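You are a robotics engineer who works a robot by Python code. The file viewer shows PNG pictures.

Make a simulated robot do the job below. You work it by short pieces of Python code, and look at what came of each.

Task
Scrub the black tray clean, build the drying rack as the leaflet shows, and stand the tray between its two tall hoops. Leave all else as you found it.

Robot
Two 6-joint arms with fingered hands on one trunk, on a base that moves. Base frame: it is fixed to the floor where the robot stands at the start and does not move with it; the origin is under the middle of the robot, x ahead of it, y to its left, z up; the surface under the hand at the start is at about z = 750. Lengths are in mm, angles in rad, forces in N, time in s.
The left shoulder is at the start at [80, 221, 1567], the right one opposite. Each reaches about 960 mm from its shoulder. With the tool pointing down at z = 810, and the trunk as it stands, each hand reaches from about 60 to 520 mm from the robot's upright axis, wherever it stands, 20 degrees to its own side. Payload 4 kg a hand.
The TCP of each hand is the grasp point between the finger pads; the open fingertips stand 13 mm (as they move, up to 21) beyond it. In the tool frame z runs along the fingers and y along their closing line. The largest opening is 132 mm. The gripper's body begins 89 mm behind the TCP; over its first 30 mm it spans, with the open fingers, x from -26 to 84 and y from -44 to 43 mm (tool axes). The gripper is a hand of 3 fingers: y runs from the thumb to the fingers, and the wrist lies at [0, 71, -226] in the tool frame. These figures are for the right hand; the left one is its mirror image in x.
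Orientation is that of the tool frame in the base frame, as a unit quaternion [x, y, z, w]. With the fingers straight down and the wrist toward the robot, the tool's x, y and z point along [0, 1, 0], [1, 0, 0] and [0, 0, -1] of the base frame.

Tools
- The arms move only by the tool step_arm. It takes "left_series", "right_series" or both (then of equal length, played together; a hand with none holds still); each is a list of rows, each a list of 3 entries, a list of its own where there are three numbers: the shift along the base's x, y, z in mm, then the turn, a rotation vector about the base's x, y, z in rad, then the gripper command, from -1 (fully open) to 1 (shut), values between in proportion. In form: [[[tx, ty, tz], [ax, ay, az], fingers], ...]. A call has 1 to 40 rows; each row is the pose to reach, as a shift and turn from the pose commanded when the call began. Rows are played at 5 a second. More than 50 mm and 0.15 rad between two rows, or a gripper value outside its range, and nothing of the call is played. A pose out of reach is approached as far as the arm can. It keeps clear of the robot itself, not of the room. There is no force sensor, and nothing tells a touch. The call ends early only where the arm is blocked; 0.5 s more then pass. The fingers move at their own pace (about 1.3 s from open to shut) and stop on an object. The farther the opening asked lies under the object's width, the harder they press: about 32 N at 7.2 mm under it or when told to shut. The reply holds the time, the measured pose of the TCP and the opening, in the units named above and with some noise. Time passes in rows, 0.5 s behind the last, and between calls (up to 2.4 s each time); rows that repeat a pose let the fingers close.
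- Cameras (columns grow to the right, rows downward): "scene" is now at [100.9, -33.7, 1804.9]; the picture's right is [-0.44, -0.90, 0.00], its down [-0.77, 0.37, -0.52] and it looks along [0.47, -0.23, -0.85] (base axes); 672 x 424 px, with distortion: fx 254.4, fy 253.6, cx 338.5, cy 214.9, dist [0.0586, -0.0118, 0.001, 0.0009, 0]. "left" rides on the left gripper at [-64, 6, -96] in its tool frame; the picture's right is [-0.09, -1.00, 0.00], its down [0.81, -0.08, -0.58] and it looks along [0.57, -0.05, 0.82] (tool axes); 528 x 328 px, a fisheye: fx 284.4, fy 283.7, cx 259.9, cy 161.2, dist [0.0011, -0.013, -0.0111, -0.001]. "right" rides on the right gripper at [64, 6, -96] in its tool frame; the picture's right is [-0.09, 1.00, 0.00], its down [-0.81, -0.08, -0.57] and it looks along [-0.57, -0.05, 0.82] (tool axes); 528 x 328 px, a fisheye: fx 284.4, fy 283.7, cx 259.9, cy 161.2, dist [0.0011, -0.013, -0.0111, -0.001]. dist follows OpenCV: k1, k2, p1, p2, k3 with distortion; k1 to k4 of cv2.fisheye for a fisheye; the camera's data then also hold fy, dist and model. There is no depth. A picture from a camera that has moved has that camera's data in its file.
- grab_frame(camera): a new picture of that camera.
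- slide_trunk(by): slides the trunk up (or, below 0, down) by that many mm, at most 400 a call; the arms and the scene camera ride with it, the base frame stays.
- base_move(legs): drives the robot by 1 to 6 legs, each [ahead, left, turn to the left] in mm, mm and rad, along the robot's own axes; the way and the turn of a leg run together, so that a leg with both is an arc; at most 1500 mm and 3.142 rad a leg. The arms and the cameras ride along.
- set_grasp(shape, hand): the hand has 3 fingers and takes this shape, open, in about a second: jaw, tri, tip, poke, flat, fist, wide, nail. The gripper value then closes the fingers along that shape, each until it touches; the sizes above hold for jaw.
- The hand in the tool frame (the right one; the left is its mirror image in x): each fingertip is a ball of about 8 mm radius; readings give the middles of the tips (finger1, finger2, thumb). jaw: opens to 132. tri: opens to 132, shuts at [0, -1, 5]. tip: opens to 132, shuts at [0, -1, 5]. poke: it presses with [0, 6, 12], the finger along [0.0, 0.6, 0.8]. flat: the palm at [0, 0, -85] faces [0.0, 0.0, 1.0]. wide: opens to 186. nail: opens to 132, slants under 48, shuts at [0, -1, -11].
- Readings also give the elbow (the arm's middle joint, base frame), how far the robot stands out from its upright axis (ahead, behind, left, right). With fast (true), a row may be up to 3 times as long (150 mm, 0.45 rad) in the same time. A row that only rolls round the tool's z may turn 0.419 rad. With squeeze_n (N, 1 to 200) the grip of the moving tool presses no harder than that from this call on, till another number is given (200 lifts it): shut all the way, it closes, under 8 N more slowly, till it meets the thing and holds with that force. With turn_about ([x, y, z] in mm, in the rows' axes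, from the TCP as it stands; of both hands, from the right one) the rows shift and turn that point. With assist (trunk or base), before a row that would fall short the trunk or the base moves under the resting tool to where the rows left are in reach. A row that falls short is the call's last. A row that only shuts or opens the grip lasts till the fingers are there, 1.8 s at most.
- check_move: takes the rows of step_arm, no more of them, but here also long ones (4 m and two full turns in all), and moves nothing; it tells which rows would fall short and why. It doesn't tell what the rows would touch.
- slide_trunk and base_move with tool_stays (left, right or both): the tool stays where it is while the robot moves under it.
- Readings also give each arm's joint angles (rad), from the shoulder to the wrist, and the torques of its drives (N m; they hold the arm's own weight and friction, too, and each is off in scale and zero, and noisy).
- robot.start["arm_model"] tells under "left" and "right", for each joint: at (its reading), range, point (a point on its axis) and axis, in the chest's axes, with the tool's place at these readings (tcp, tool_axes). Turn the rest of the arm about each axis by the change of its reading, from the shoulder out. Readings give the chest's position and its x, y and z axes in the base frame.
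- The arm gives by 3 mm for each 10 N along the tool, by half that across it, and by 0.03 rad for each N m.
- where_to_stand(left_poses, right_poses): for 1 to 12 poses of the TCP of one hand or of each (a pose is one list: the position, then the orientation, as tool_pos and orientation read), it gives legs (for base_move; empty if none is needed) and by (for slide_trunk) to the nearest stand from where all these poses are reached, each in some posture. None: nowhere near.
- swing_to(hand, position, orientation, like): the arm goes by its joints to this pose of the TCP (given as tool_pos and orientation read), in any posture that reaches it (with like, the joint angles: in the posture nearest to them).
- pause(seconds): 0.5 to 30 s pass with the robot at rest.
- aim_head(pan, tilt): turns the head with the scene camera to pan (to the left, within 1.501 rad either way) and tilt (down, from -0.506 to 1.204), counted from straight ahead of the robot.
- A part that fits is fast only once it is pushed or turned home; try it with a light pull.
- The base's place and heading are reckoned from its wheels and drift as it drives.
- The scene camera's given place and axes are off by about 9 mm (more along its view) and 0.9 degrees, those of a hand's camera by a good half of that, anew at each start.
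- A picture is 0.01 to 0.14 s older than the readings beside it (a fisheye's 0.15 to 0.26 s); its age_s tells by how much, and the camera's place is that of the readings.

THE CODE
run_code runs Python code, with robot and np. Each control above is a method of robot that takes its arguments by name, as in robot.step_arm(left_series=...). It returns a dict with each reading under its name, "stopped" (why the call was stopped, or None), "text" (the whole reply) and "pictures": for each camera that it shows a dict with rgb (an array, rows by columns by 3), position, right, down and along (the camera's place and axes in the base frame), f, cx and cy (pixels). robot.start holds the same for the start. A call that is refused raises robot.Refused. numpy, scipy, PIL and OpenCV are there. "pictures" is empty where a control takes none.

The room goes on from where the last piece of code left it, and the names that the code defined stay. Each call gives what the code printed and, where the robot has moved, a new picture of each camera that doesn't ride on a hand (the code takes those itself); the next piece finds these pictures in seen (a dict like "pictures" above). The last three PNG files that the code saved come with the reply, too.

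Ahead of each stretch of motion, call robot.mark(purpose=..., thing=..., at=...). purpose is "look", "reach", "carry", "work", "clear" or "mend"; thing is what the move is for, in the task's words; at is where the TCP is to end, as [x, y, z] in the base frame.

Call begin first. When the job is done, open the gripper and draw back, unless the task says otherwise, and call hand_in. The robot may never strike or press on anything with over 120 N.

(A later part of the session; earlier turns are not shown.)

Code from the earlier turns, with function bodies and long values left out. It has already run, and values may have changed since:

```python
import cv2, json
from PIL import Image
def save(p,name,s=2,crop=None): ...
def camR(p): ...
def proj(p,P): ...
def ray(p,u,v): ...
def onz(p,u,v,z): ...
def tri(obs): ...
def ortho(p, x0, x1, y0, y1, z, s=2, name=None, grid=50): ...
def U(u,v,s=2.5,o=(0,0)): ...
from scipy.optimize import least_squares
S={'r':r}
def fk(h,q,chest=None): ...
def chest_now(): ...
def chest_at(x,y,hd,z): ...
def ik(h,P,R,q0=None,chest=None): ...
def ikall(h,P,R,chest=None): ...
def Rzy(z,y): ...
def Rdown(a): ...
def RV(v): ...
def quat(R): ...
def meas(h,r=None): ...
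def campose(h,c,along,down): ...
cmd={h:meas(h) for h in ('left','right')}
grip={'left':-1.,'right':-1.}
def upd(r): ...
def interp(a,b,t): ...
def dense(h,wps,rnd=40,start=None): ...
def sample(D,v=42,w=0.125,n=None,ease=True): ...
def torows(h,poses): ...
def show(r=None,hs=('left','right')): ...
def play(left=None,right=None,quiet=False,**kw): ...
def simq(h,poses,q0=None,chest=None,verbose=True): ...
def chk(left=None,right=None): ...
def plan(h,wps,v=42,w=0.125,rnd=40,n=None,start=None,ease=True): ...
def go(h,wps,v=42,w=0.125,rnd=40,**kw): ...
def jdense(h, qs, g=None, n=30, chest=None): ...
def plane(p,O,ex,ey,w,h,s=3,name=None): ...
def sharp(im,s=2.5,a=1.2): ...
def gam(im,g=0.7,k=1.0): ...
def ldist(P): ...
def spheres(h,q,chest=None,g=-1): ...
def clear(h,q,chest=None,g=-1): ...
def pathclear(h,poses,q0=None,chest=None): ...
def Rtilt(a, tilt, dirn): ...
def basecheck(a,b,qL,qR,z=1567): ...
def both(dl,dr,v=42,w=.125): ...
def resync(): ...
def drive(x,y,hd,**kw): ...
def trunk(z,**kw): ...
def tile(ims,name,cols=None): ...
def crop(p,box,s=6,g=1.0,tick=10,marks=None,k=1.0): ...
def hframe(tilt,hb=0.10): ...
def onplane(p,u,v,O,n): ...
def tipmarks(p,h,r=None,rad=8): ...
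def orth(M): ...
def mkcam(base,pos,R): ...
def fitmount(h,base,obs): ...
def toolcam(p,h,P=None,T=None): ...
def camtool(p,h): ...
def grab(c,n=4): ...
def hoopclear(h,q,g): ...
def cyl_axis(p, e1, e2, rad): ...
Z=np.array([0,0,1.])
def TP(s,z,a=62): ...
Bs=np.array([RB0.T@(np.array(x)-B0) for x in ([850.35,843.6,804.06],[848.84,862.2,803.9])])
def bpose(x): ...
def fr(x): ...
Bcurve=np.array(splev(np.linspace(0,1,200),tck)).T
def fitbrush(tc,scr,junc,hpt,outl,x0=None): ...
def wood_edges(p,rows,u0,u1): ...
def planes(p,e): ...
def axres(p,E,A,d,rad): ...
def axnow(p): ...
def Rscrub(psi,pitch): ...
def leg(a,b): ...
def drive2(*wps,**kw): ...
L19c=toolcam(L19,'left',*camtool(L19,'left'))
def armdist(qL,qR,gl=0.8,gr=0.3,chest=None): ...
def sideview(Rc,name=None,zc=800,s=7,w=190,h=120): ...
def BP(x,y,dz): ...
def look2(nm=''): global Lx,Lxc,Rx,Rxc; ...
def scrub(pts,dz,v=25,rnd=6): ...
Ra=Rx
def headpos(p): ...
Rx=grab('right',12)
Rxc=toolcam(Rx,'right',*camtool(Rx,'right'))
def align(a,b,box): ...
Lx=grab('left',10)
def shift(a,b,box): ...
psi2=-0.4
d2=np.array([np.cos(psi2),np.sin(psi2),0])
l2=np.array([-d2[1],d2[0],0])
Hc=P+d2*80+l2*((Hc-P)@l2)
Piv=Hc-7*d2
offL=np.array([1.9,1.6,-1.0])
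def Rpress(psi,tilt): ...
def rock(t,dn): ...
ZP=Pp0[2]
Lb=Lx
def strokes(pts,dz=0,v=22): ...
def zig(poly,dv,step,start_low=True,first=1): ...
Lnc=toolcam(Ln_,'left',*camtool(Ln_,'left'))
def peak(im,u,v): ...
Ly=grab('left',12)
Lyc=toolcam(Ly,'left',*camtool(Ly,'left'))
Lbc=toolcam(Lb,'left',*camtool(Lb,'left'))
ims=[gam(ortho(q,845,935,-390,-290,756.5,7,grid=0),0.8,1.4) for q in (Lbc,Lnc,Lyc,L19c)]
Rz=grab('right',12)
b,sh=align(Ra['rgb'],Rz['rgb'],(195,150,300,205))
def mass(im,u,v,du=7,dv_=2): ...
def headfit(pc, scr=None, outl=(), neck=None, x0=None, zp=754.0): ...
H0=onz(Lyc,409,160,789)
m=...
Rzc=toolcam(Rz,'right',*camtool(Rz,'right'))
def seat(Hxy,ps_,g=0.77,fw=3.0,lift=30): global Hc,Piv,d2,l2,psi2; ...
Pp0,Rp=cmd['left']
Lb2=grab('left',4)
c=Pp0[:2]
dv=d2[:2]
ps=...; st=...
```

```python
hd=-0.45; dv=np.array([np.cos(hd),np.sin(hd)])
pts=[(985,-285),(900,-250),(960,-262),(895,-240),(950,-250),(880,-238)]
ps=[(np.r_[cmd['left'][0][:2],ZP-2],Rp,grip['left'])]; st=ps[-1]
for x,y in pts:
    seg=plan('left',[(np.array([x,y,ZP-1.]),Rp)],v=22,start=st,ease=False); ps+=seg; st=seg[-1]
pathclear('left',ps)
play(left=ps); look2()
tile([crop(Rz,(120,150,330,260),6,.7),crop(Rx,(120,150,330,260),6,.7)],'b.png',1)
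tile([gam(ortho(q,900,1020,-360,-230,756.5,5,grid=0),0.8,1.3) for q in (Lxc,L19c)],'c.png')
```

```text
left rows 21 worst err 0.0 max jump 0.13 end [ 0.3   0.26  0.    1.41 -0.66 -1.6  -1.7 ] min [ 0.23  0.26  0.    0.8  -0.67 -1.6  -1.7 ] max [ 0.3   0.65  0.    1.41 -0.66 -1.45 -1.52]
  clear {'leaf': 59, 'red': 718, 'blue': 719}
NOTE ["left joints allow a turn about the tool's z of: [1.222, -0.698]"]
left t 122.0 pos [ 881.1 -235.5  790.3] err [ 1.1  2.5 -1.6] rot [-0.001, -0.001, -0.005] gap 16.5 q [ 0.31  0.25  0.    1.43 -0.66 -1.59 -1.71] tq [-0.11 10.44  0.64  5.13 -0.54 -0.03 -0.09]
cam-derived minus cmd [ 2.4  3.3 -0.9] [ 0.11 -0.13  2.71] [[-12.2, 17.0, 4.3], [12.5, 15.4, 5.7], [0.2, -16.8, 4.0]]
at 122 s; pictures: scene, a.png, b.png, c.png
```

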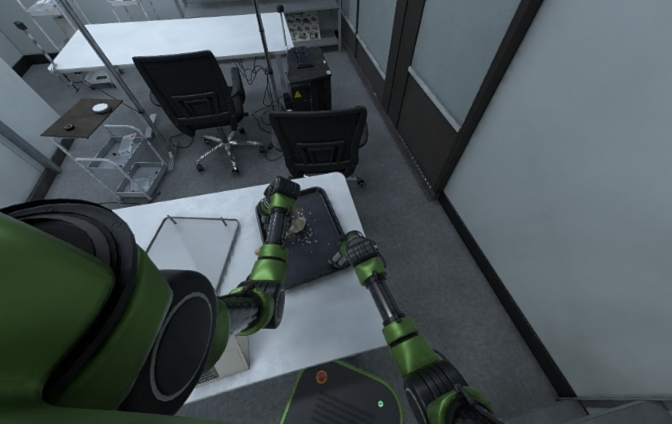

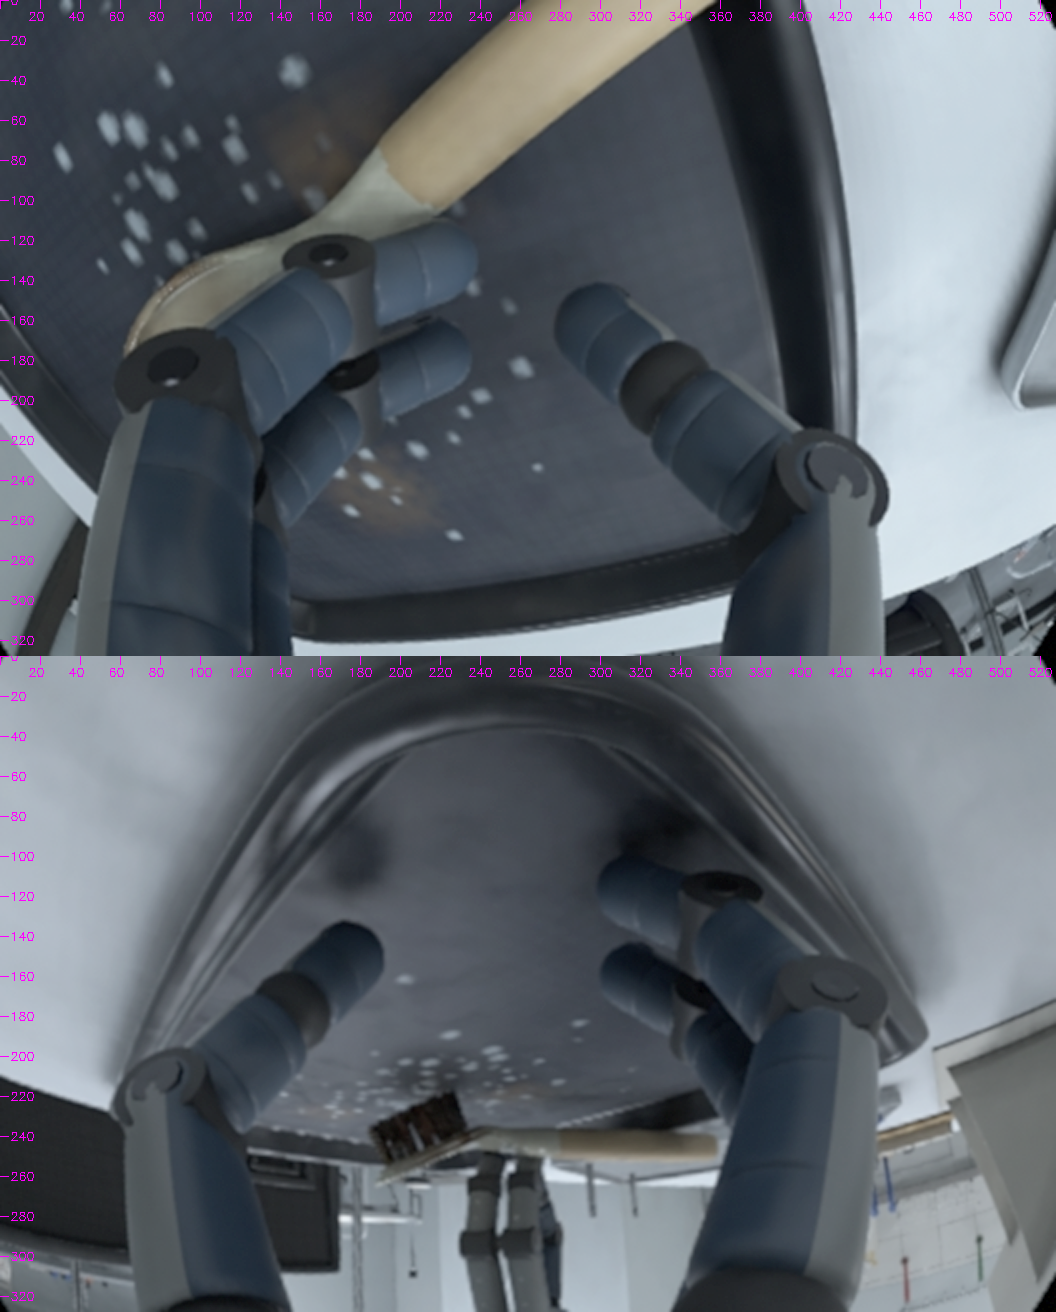

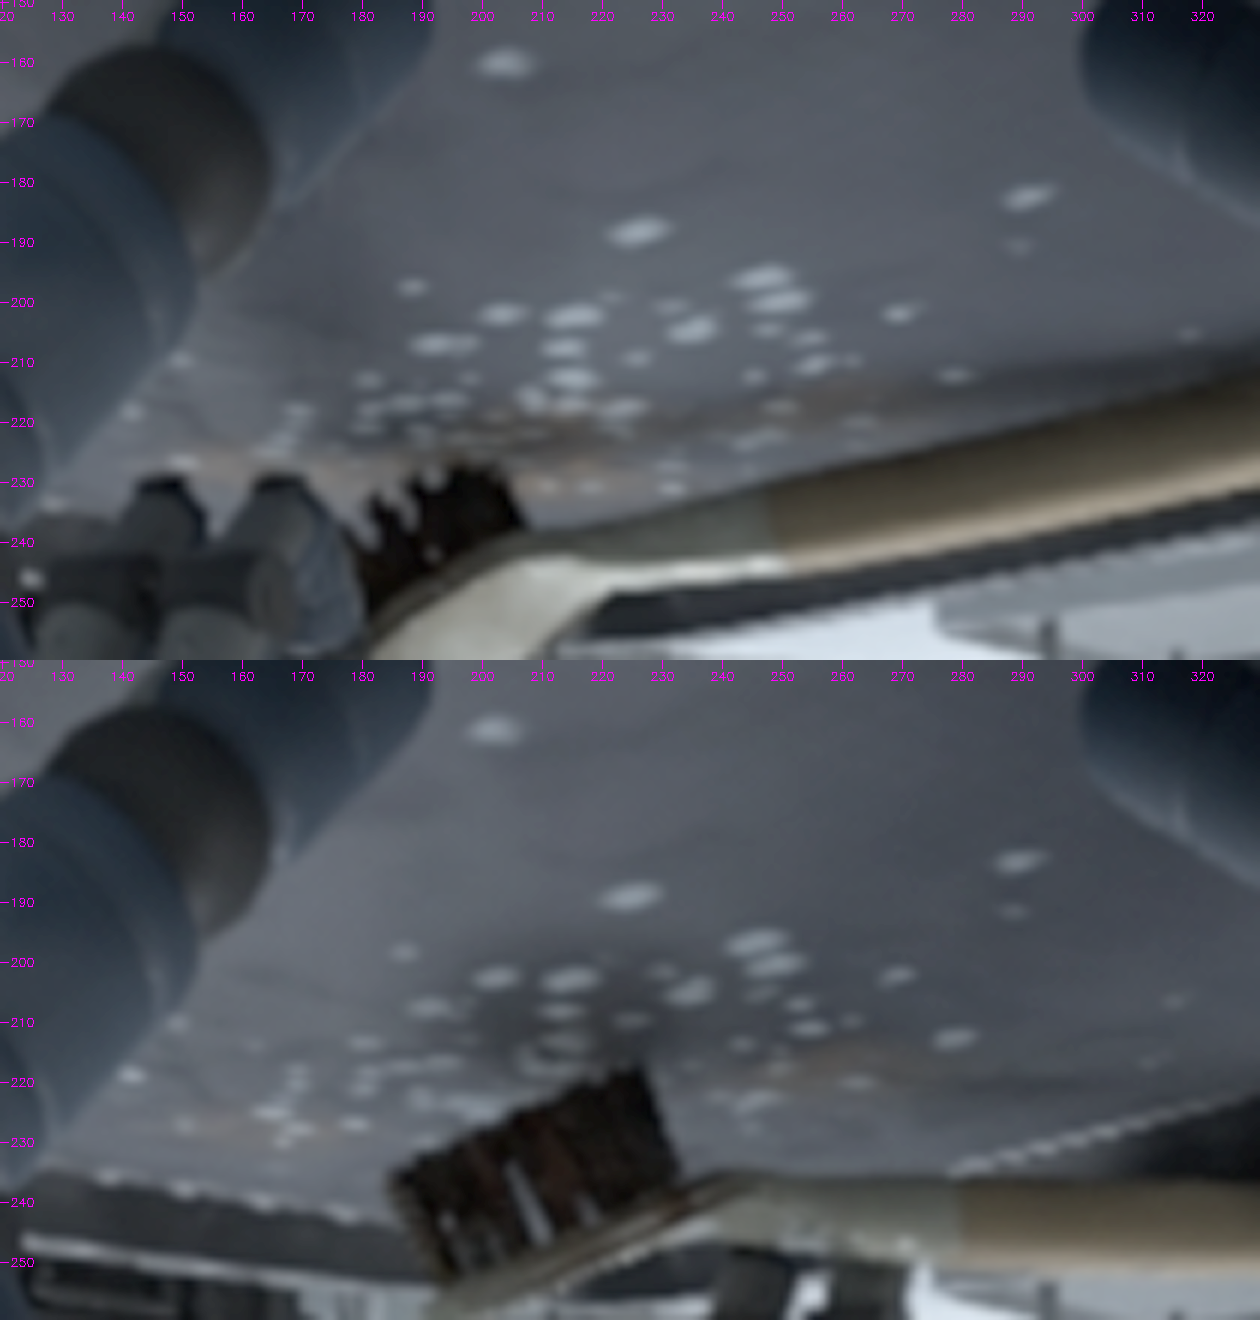

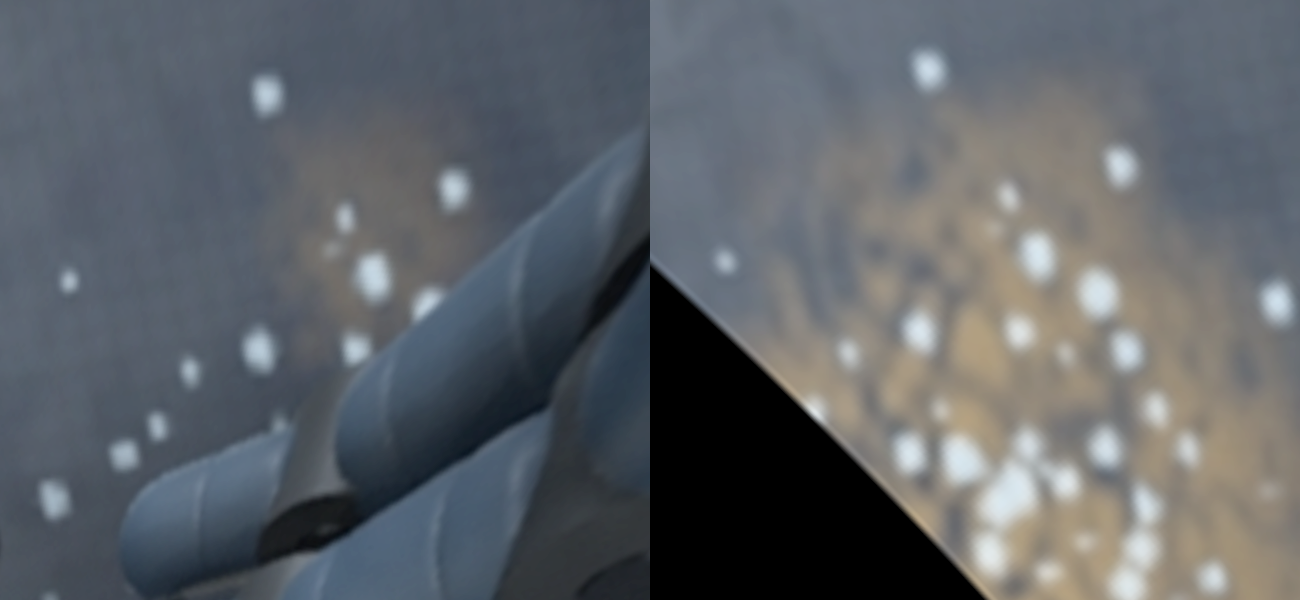

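```python
Jn=onz(Lxc,203,88,778); He=onz(Lxc,320,10,783); hd=float(np.arctan2(*(Jn-He)[[1,0]])); print(Jn,He,hd)
dd=np.array([np.cos(hd),np.sin(hd),0]); Hh=Jn+62*dd; Hh[2]=786; print(Hh)
R=Rpress(hd,0.33); P=Hh-R[:,2]*52-offL
P0,R0=cmd['left']
ps=plan('left',[(P0+[3,3,32],R0,0.7),(P,R,0.4)],v=25,w=0.12,rnd=14); qs=pathclear('left',ps); print([int(armdist(q,S['r']['right_joint angles'])) for q in qs])
robot.mark(purpose='mend',thing='brush',at=P.tolist())
play(left=ps); look2()
Image.fromarray(crop(Lx,(150,0,380,240),4,.9,10)).save('b.png'); Image.fromarray(crop(Rx,(140,180,400,300),5,.7,10)).save('c.png')
```

```text
[ 852.23 -249.81  778.  ] [ 829.61 -202.03  783.  ] -1.1286425181427384
[ 878.76 -305.85  786.  ]
left rows 10 worst err 0.0 max jump 0.11 end [ 0.38  0.03  0.    1.79 -0.12 -1.11 -2.46] min [ 0.3   0.03  0.    1.45 -0.66 -1.63 -2.46] max [ 0.38  0.26  0.    1.79 -0.12 -1.11 -1.73]
  clear {'leaf': 42, 'red': 715, 'blue': 709}
[118, 120, 123, 127, 132, 138, 143, 148, 145, 144]
NOTE ["left joints allow a turn about the tool's z of: [0.349, -1.396]"]
left t 124.7 pos [ 870.6 -289.8  835.4] err [-0.7   1.65 -0.76] rot [-0.0, 0.001, -0.003] gap 39.4 q [ 0.39  0.03  0.    1.8  -0.11 -1.11 -2.47] tq [ 0.19  7.27  0.55  5.93  0.    0.58 -0.05]
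cam-derived minus cmd [ 0.96  0.77 -1.39] [ 0.2  -0.11  3.03] [[-11.5, 27.7, 5.5], [11.8, 27.8, 5.5], [-0.3, -29.0, 3.6]]
at 125 s; pictures: scene, a.png, b.png, c.png
```

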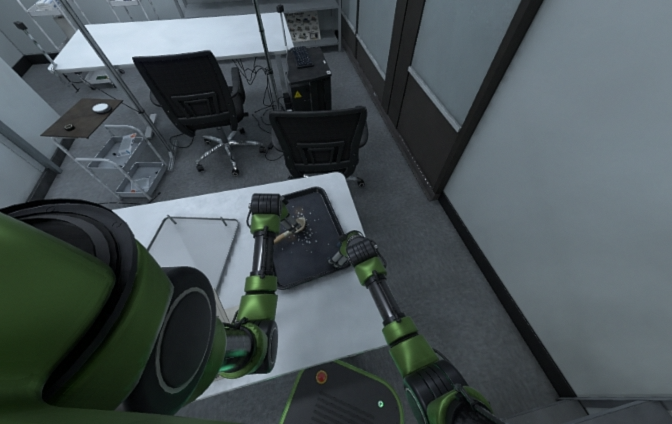

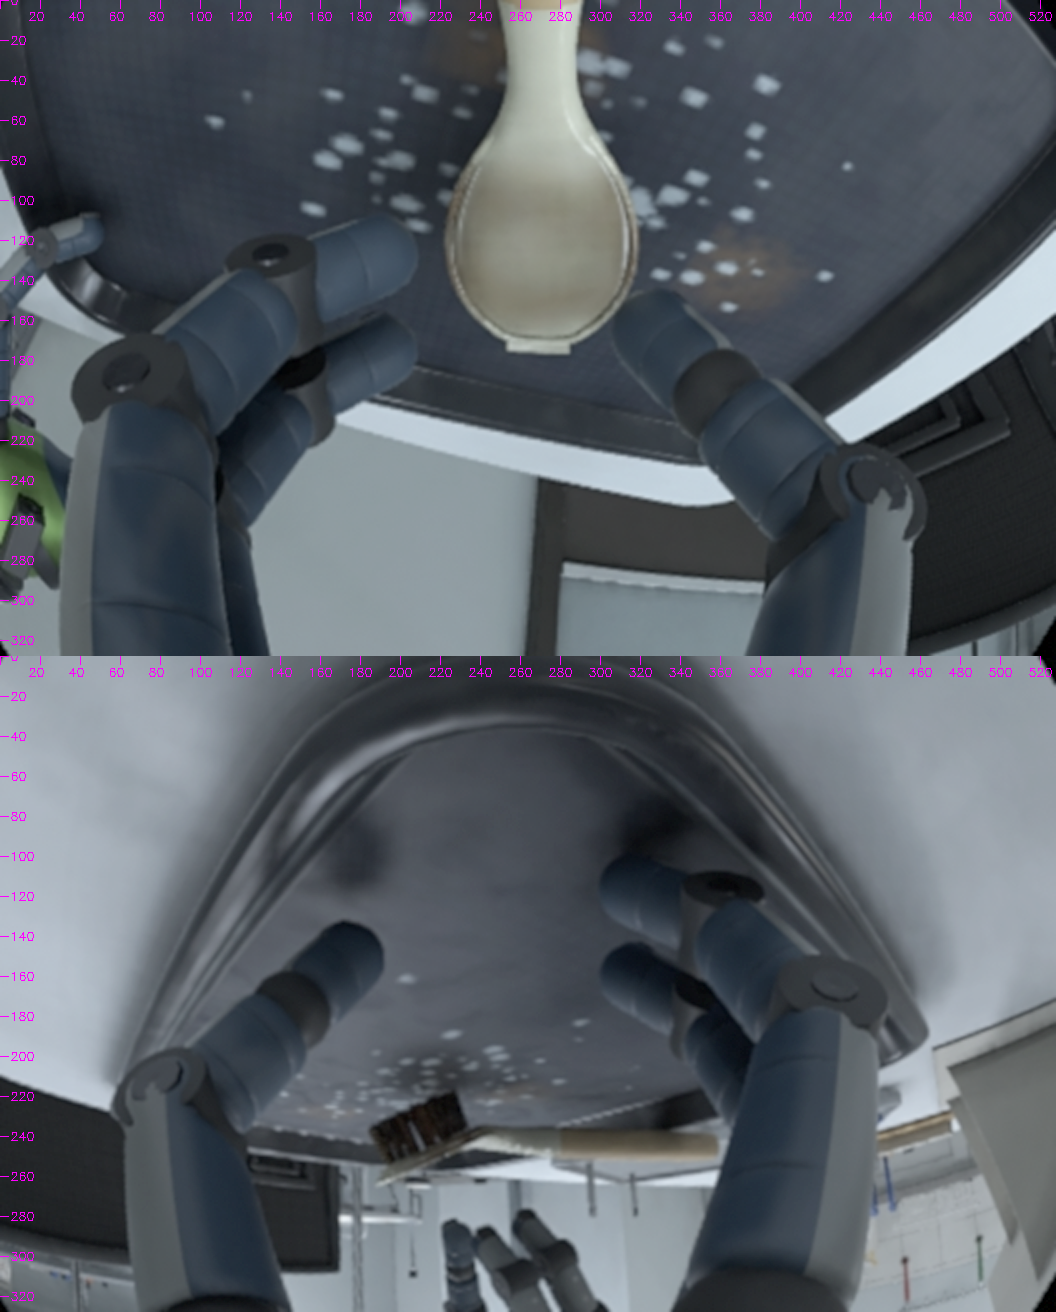

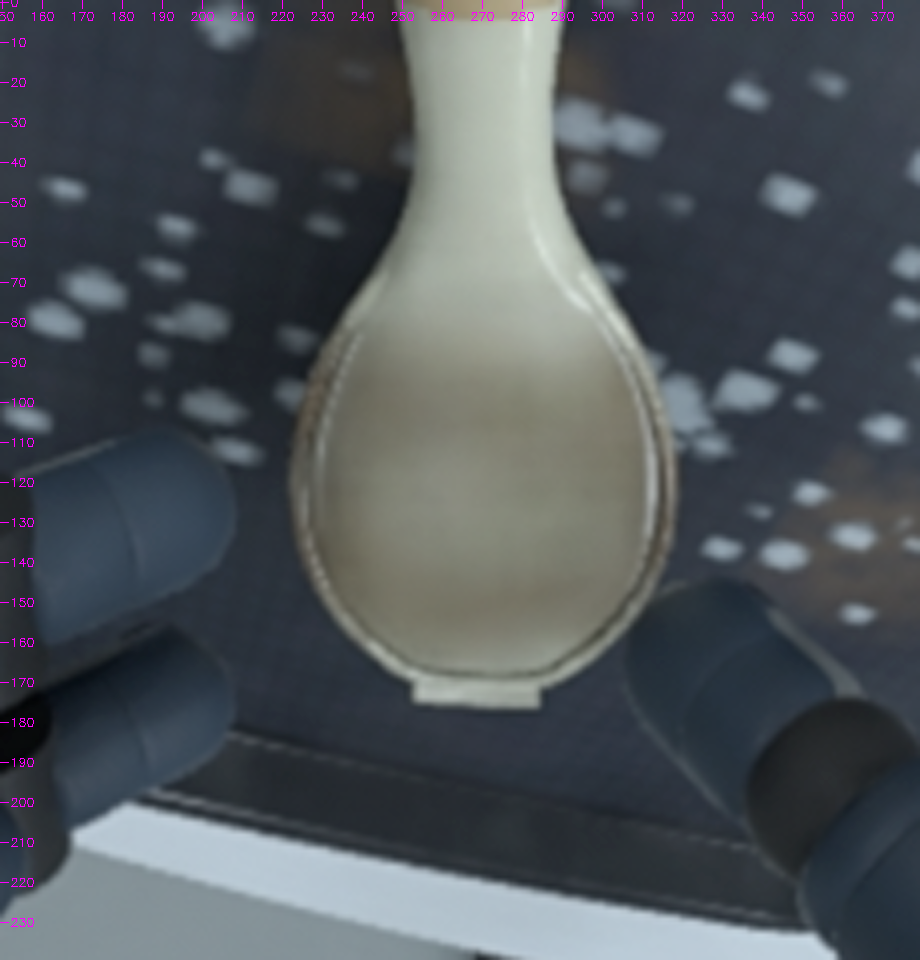

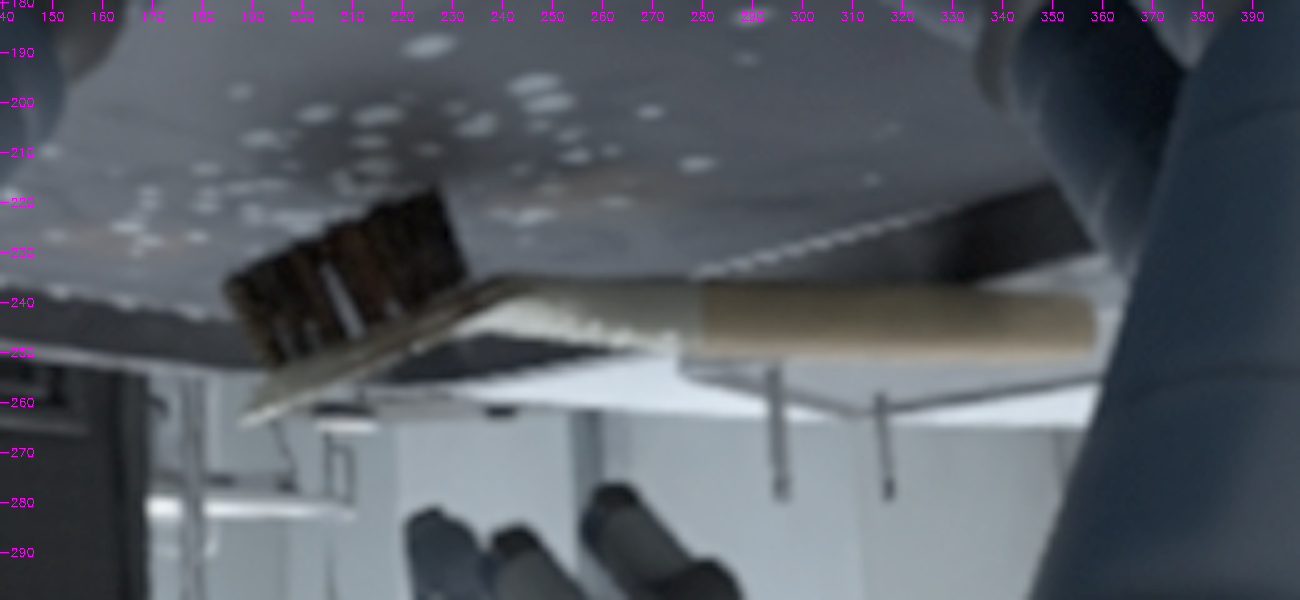

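```python
def headfit6(pc,outl,scr,x0,extra=None):
    def model(x):
        R=RV([0,0,x[3]])@RV([0,x[4],0])@RV([x[5],0,0]); return lambda B: x[:3]+(np.atleast_2d(B)-np.array([63,0,21.]))@R.T
    def fr(x):
        m=model(x); uv=proj(pc,m(Bcurve)); e=[np.linalg.norm(uv-o,axis=1).min() for o in np.array(outl)]
        if scr is not None: e+=list((proj(pc,m(Bs))-scr).ravel())
        if extra: e+=list(extra(m,x))
        return e
    s=least_squares(fr,x0); print(s.x[:3],np.round(s.x[3:],3),np.array(s.fun)); return s.x,model(s.x)
def extra(m,x):
    return np.r_[(proj(Rxc,m(Bs).mean(0))[0]-[189,263])*.5,(proj(Lxc,m([0,0,5.5]))[0][0]-269.5),(proj(Rxc,m([0,0,5.5]))[0]-[280,243])*.3]
x,m=headfit6(Lxc,[(222,120),(225,100),(237,80),(226,142),(238,160),(318.5,120),(315,98),(303,76),(314,142),(302,160)],[[253,174.5],[284.5,175.5]],[880,-306,787,-1.13,0.1,-0.2],extra)
tile([crop(Lx,(190,0,350,200),4,.9,10,proj(Lxc,m(Bcurve[::6]))),crop(Rx,(160,190,300,290),7,.7,10,proj(Rxc,m(Bcurve[::6])))],'a.png')
xh=x
```

```text
[ 886.19 -303.74  788.93] [-0.99 -0.01  0.08] [ 1.33  0.28  4.59  1.03  1.4   1.1   0.53  0.77  0.79  0.34 -0.28 -0.91 -0.32  0.68  1.38  0.77  0.96 -1.88 -2.15]
at 125 s; pictures: a.png
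```

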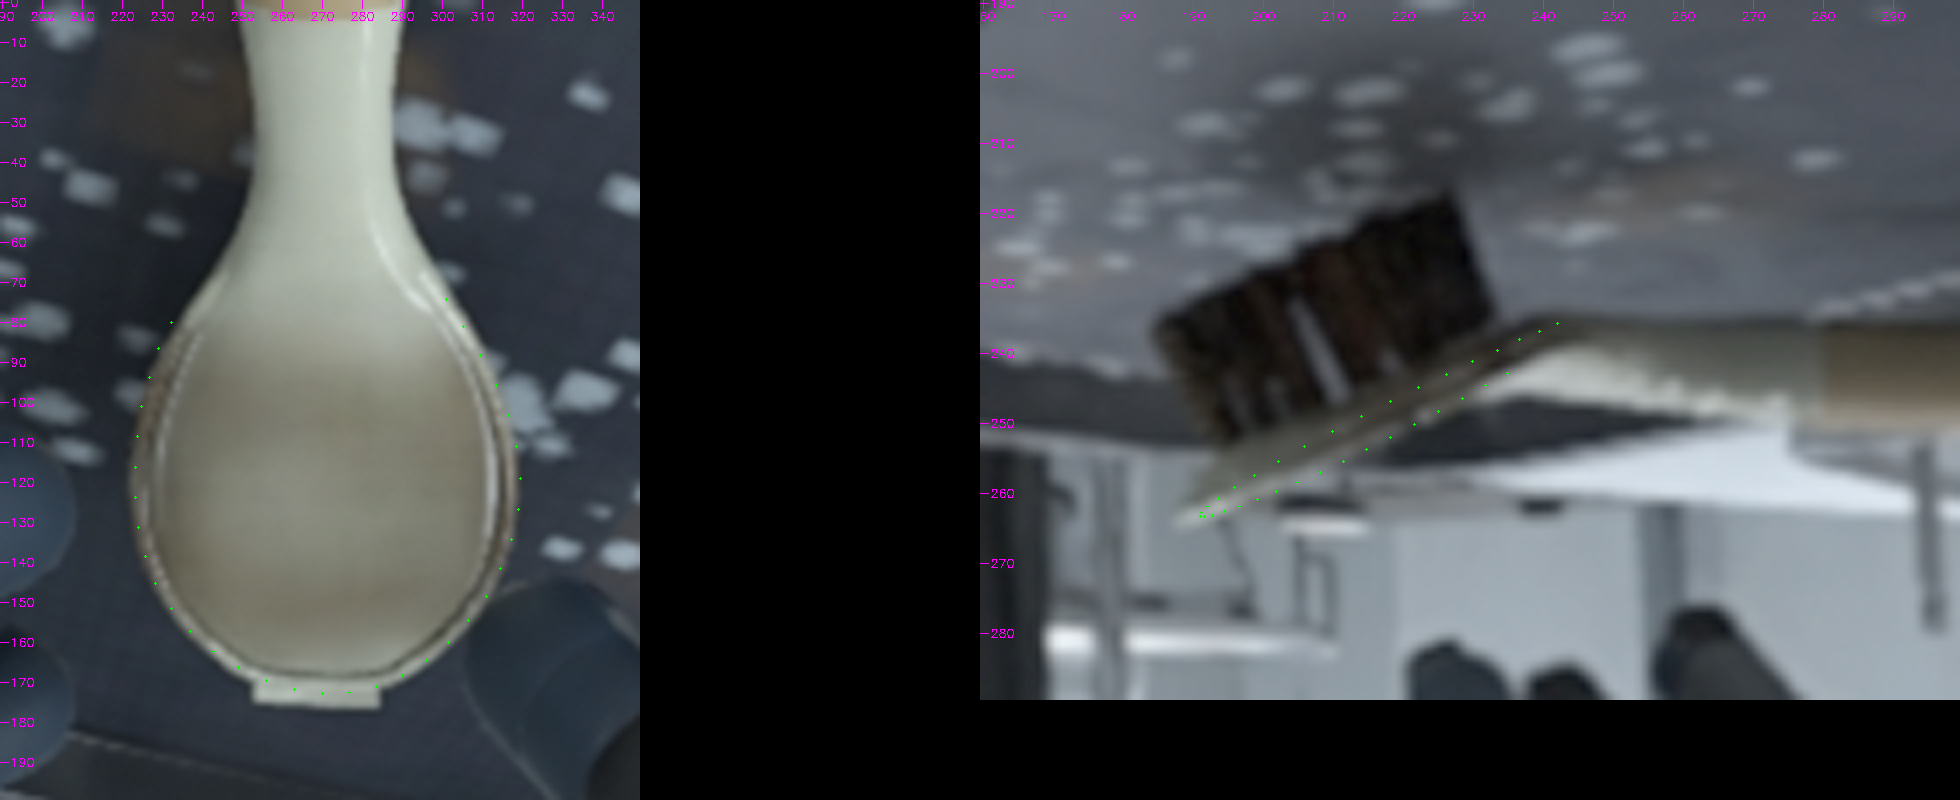

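```python
offL=camtool(Lx,'left')[0]-cmd['left'][0]; offL[2]=-1.0
TIP=np.array([0,-0.7,11.0])
psi2=-1.0; d2=np.array([np.cos(psi2),np.sin(psi2),0]); l2=np.array([-d2[1],d2[0],0])
Hc=np.r_[xh[:2],789.]+0.5*d2; Piv=np.r_[xh[:2],754.]-3.5*d2; g=0.44
rk=lambda t,dn:rock(t,dn)[:2]+(g,)
ps=plan('left',[rk(0,-20),rk(0,-7)],v=14,w=0.08,rnd=6)
ps+=[rk(0,-3),rk(0.03,-1)]+[rk(t,0) for t in np.linspace(0.1,0.505,5)]+[rk(0.505,2.5),rk(0.505,4.5)]
pathclear('left',ps)
play(left=ps); look2(); sideview(Rxc,'b.png',790);
```

```text
left rows 14 worst err 0.0 max jump 0.09 end [ 0.17  0.24  0.    1.44 -0.53 -1.26 -2.2 ] min [ 0.17 -0.02  0.    1.44 -0.53 -1.27 -2.43] max [ 0.41  0.24  0.    1.79 -0.09 -0.88 -2.2 ]
  clear {'leaf': 36, 'red': 710, 'blue': 702}
NOTE ["left joints allow a turn about the tool's z of: [0.524, -1.396]"]
left t 128.2 pos [ 895.1 -318.7  793.2] err [1.12 0.32 2.98] rot [-0.002, 0.003, -0.004] gap 37.4 q [ 0.18  0.24  0.    1.45 -0.52 -1.26 -2.21] tq [-0.67  8.33  0.56  3.78  0.09  0.03 -0.06]
cam-derived minus cmd [2.91 2.61 1.14] [-0.23 -0.18  3.15] [[-11.5, 26.7, 6.3], [11.3, 26.2, 4.9], [-0.3, -27.3, 4.0]]
at 128 s; pictures: scene, a.png, b.png
```

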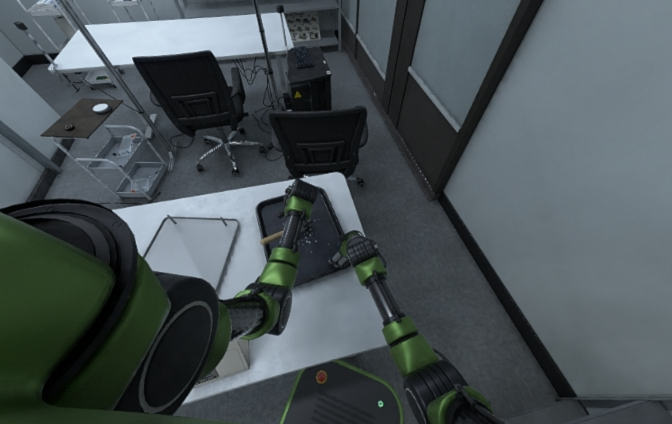

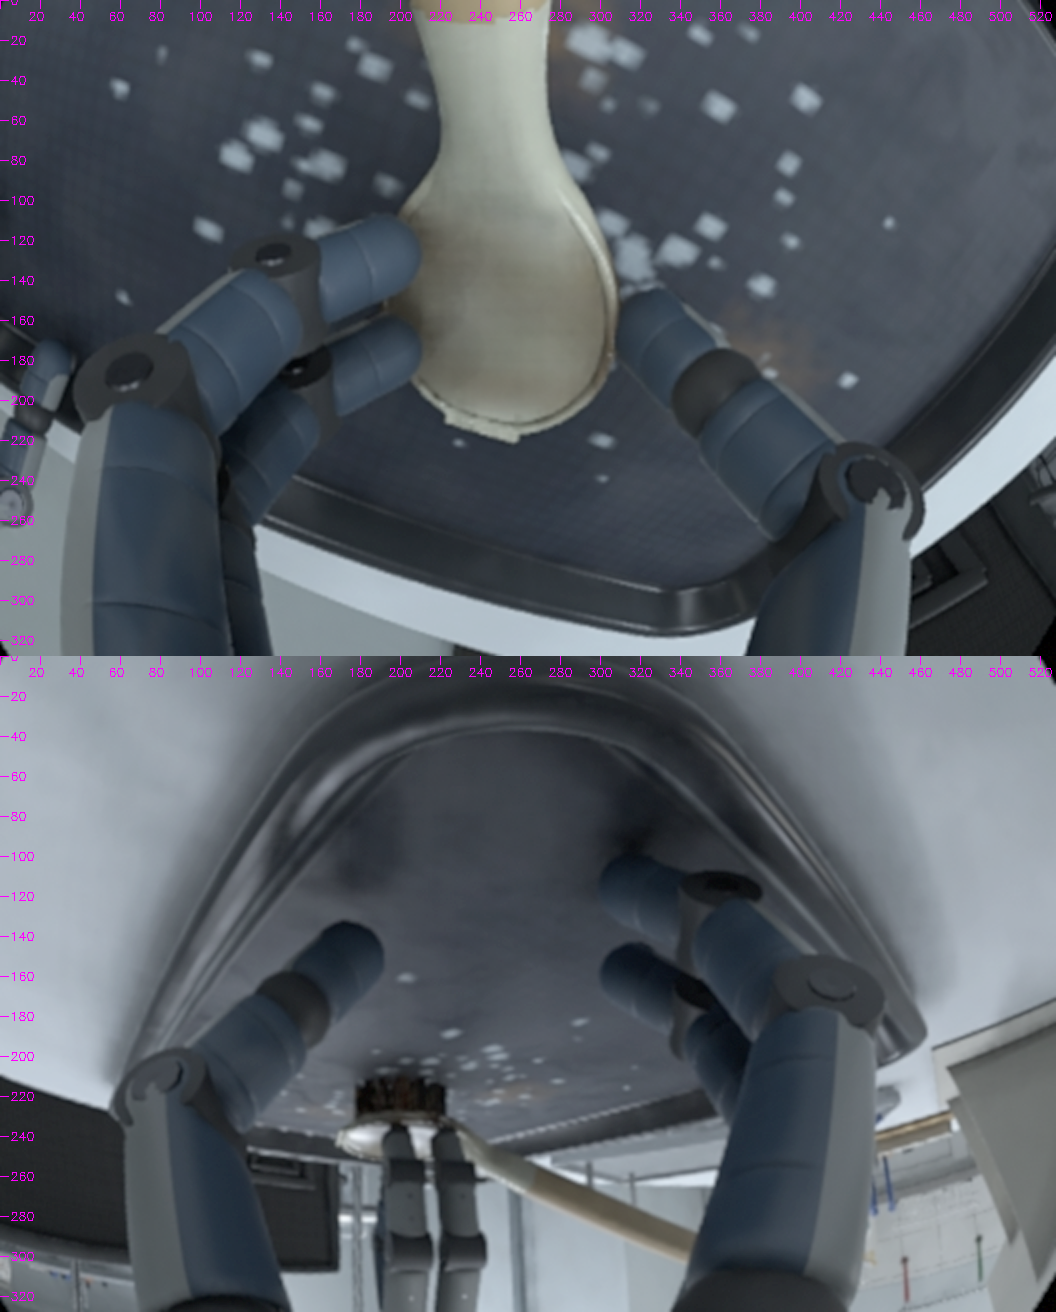

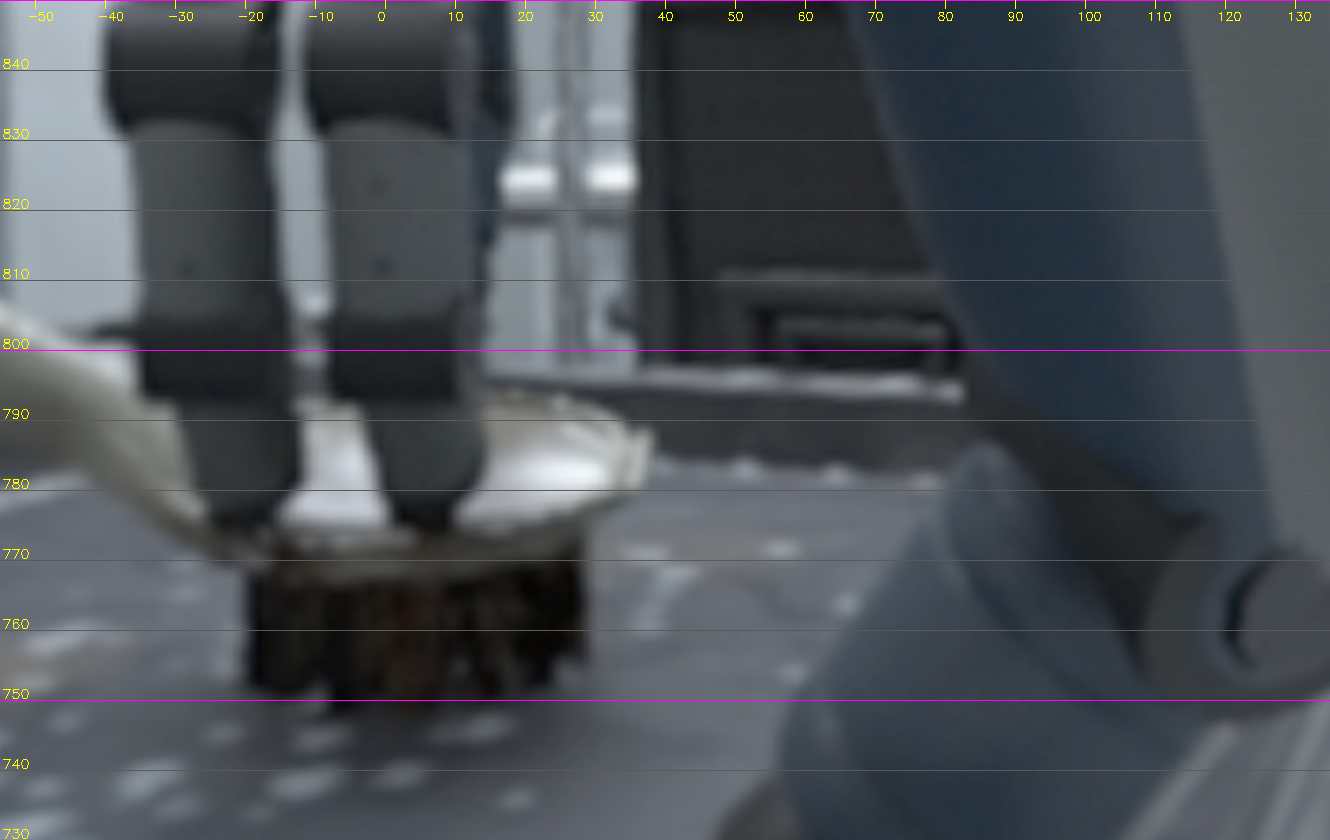

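```python
g=0.38
ps=[rk(0.505,1),rk(0.45,-2),rk(0.35,-4),rk(0.25,-5),rk(0.15,-6),rk(0.05,-8),rk(0.03,-16),rk(0.03,-28)[:2]+(0.6,),rk(0.03,-36)[:2]+(0.77,)]
robot.mark(purpose='mend',thing='brush',at=ps[-1][0].tolist())
play(left=ps); look2()
Image.fromarray(crop(Lx,(150,0,380,240),4,.9,10)).save('b.png'); Image.fromarray(crop(Rx,(140,180,400,300),5,.7,10)).save('c.png')
```

```text
NOTE ["left joints allow a turn about the tool's z of: [0.349, -1.571]"]
left t 130.7 pos [ 875.5 -285.2  831.4] err [ 0.25  2.02 -0.26] rot [-0.004, -0.0, -0.005] gap 17.8 q [ 0.43 -0.02  0.    1.81 -0.07 -0.99 -2.34] tq [-0.06  7.06  0.59  5.73 -0.03  0.51 -0.02]
cam-derived minus cmd [ 2.09  2.69 -0.56] [ 0.22 -0.02  2.84] [[-12.9, 17.3, 5.3], [11.6, 16.3, 5.2], [0.1, -16.9, 4.9]]
at 131 s; pictures: scene, a.png, b.png, c.png
```

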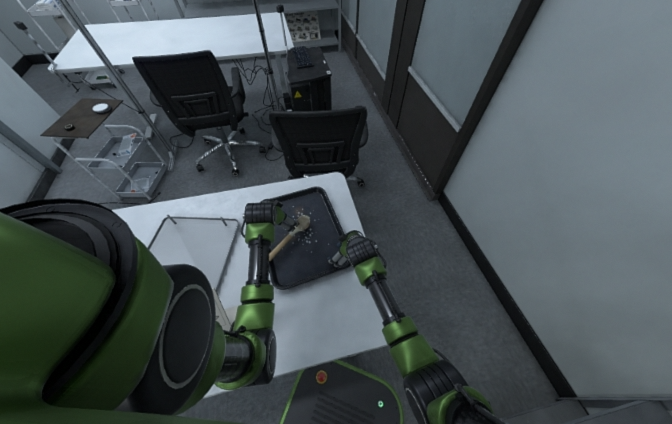

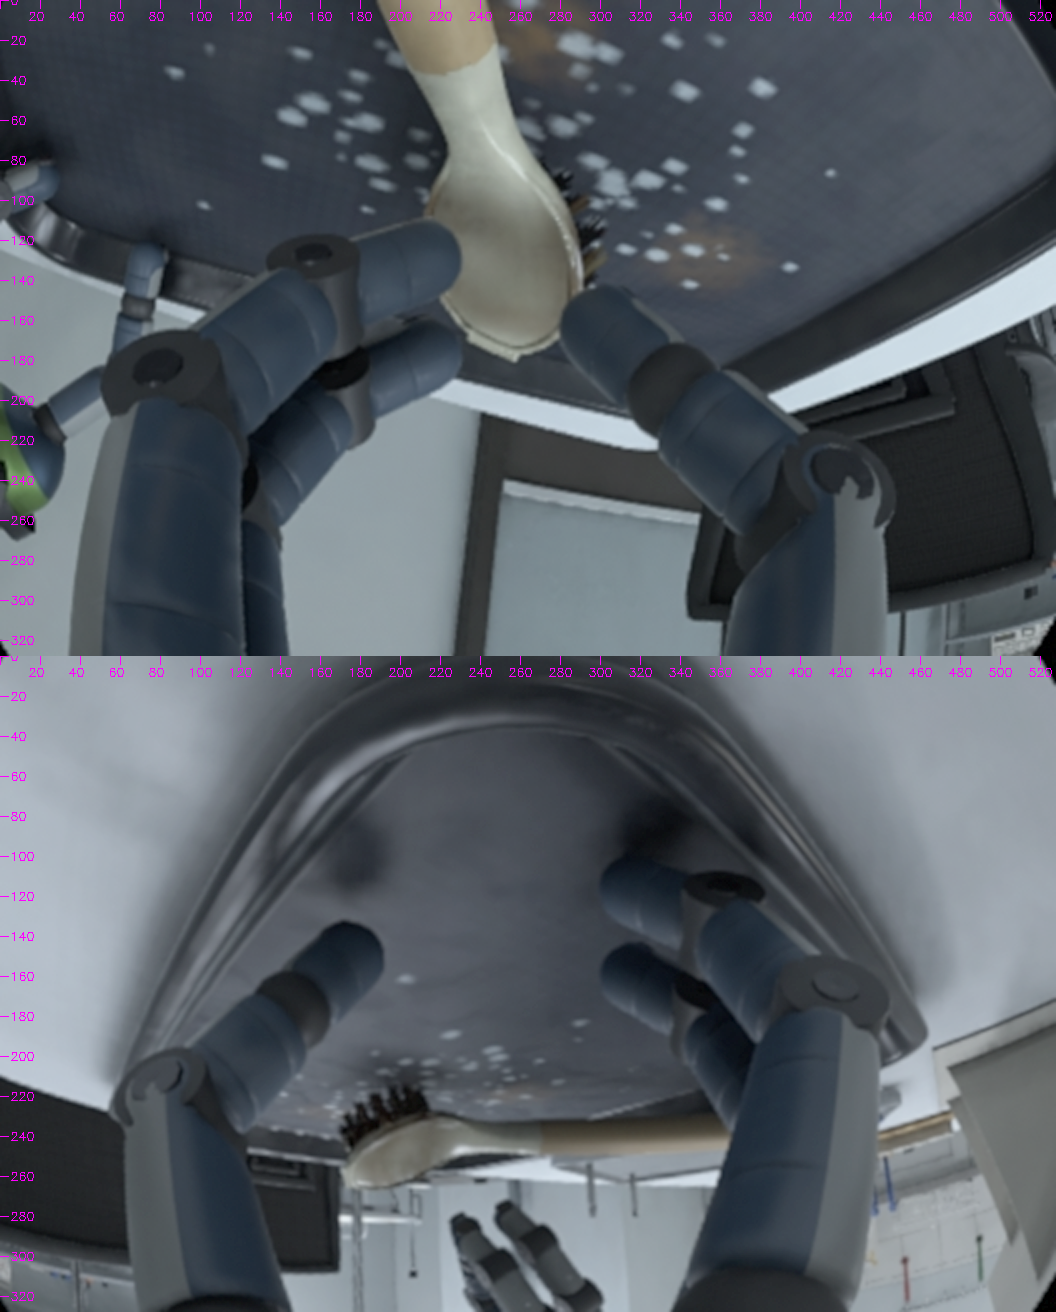

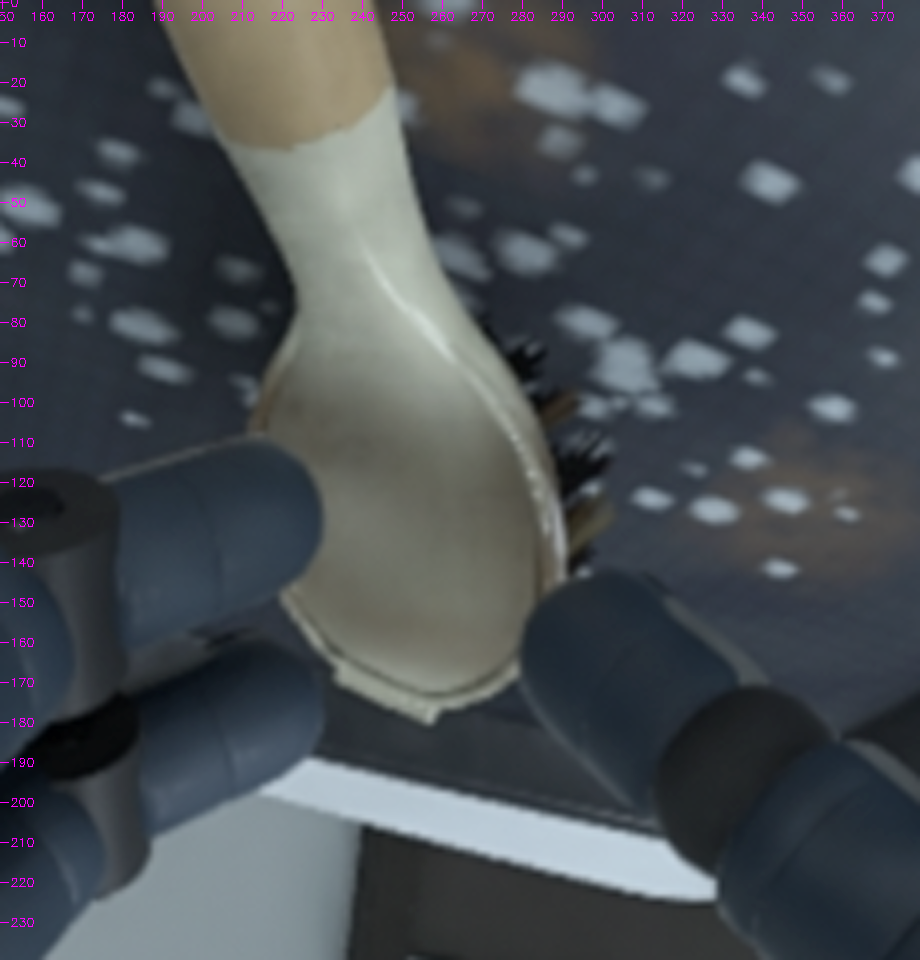

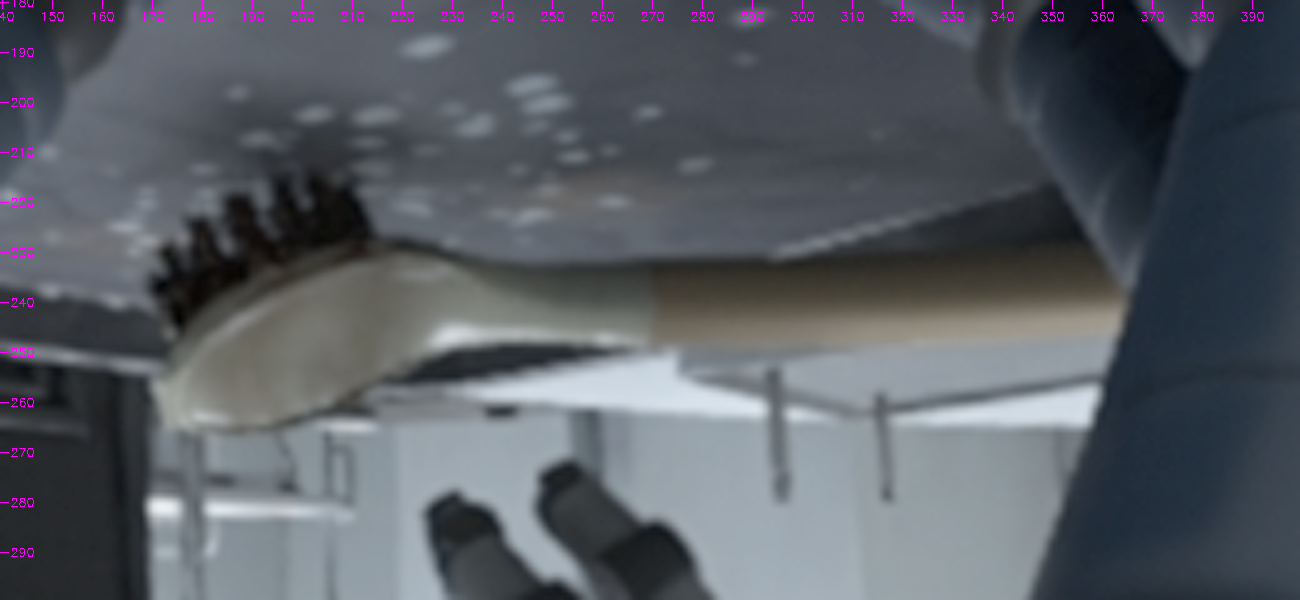

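```python
def extra(m,x):
    return np.r_[(proj(Rxc,m(Bs).mean(0))[0]-[173,260])*.5,(proj(Lxc,m([0,0,5.5]))[0]-[227,27])*[1,.3],(proj(Rxc,m([0,0,5.5]))[0]-[270,240.5])*.3]
x,m=headfit6(Lxc,[(221,83),(213,100),(221,150),(230,163),(268,80),(280,98),(289,125),(290,146),(280,166)],[[233,168],[257.5,179.5]],[895,-315,787,-0.65,0.05,0.45],extra)
tile([crop(Lx,(170,0,330,200),4,.9,10,proj(Lxc,m(Bcurve[::6]))),crop(Rx,(160,190,300,290),7,.7,10,proj(Rxc,m(Bcurve[::6])))],'a.png'); xh=x
def brown(pc,name=None,z=756.5):
    im=ortho(pc,780,1040,-430,-200,z,3.4,grid=0).astype(float); im=cv2.GaussianBlur(im,(0,0),3)
    v=(im[...,0]-im[...,2])/(im.sum(2)+10); o=np.clip((v+0.13)*1400,0,255).astype(np.uint8); o=np.ascontiguousarray(cv2.applyColorMap(o,cv2.COLORMAP_INFERNO)[...,::-1])
    for x_ in range(800,1040,50):
        for y_ in range(-400,-200,50):
            c_=(int((-200-y_)*3.4),int((1040-x_)*3.4)); cv2.drawMarker(o,c_,(0,255,0),0,7,1); cv2.putText(o,'%d,%d'%(x_,y_),(c_[0]+3,c_[1]-3),0,.35,(0,255,0),1)
    return o
tile([brown(Lxc),brown(toolcam(grab('scene',8),'left',np.zeros(3),np.eye(3)) if False else grab('scene',8))],'b.png')
```

```text
[ 889.75 -314.53  787.69] [-0.68 -0.1   0.41] [ 3.67  0.41  1.19  2.53  4.71  1.48  0.82  2.33  2.52  1.64  1.81  1.81 -0.71  4.15  1.95  1.28 -5.73 -0.39 -3.85]
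at 131 s; pictures: a.png, b.png
```

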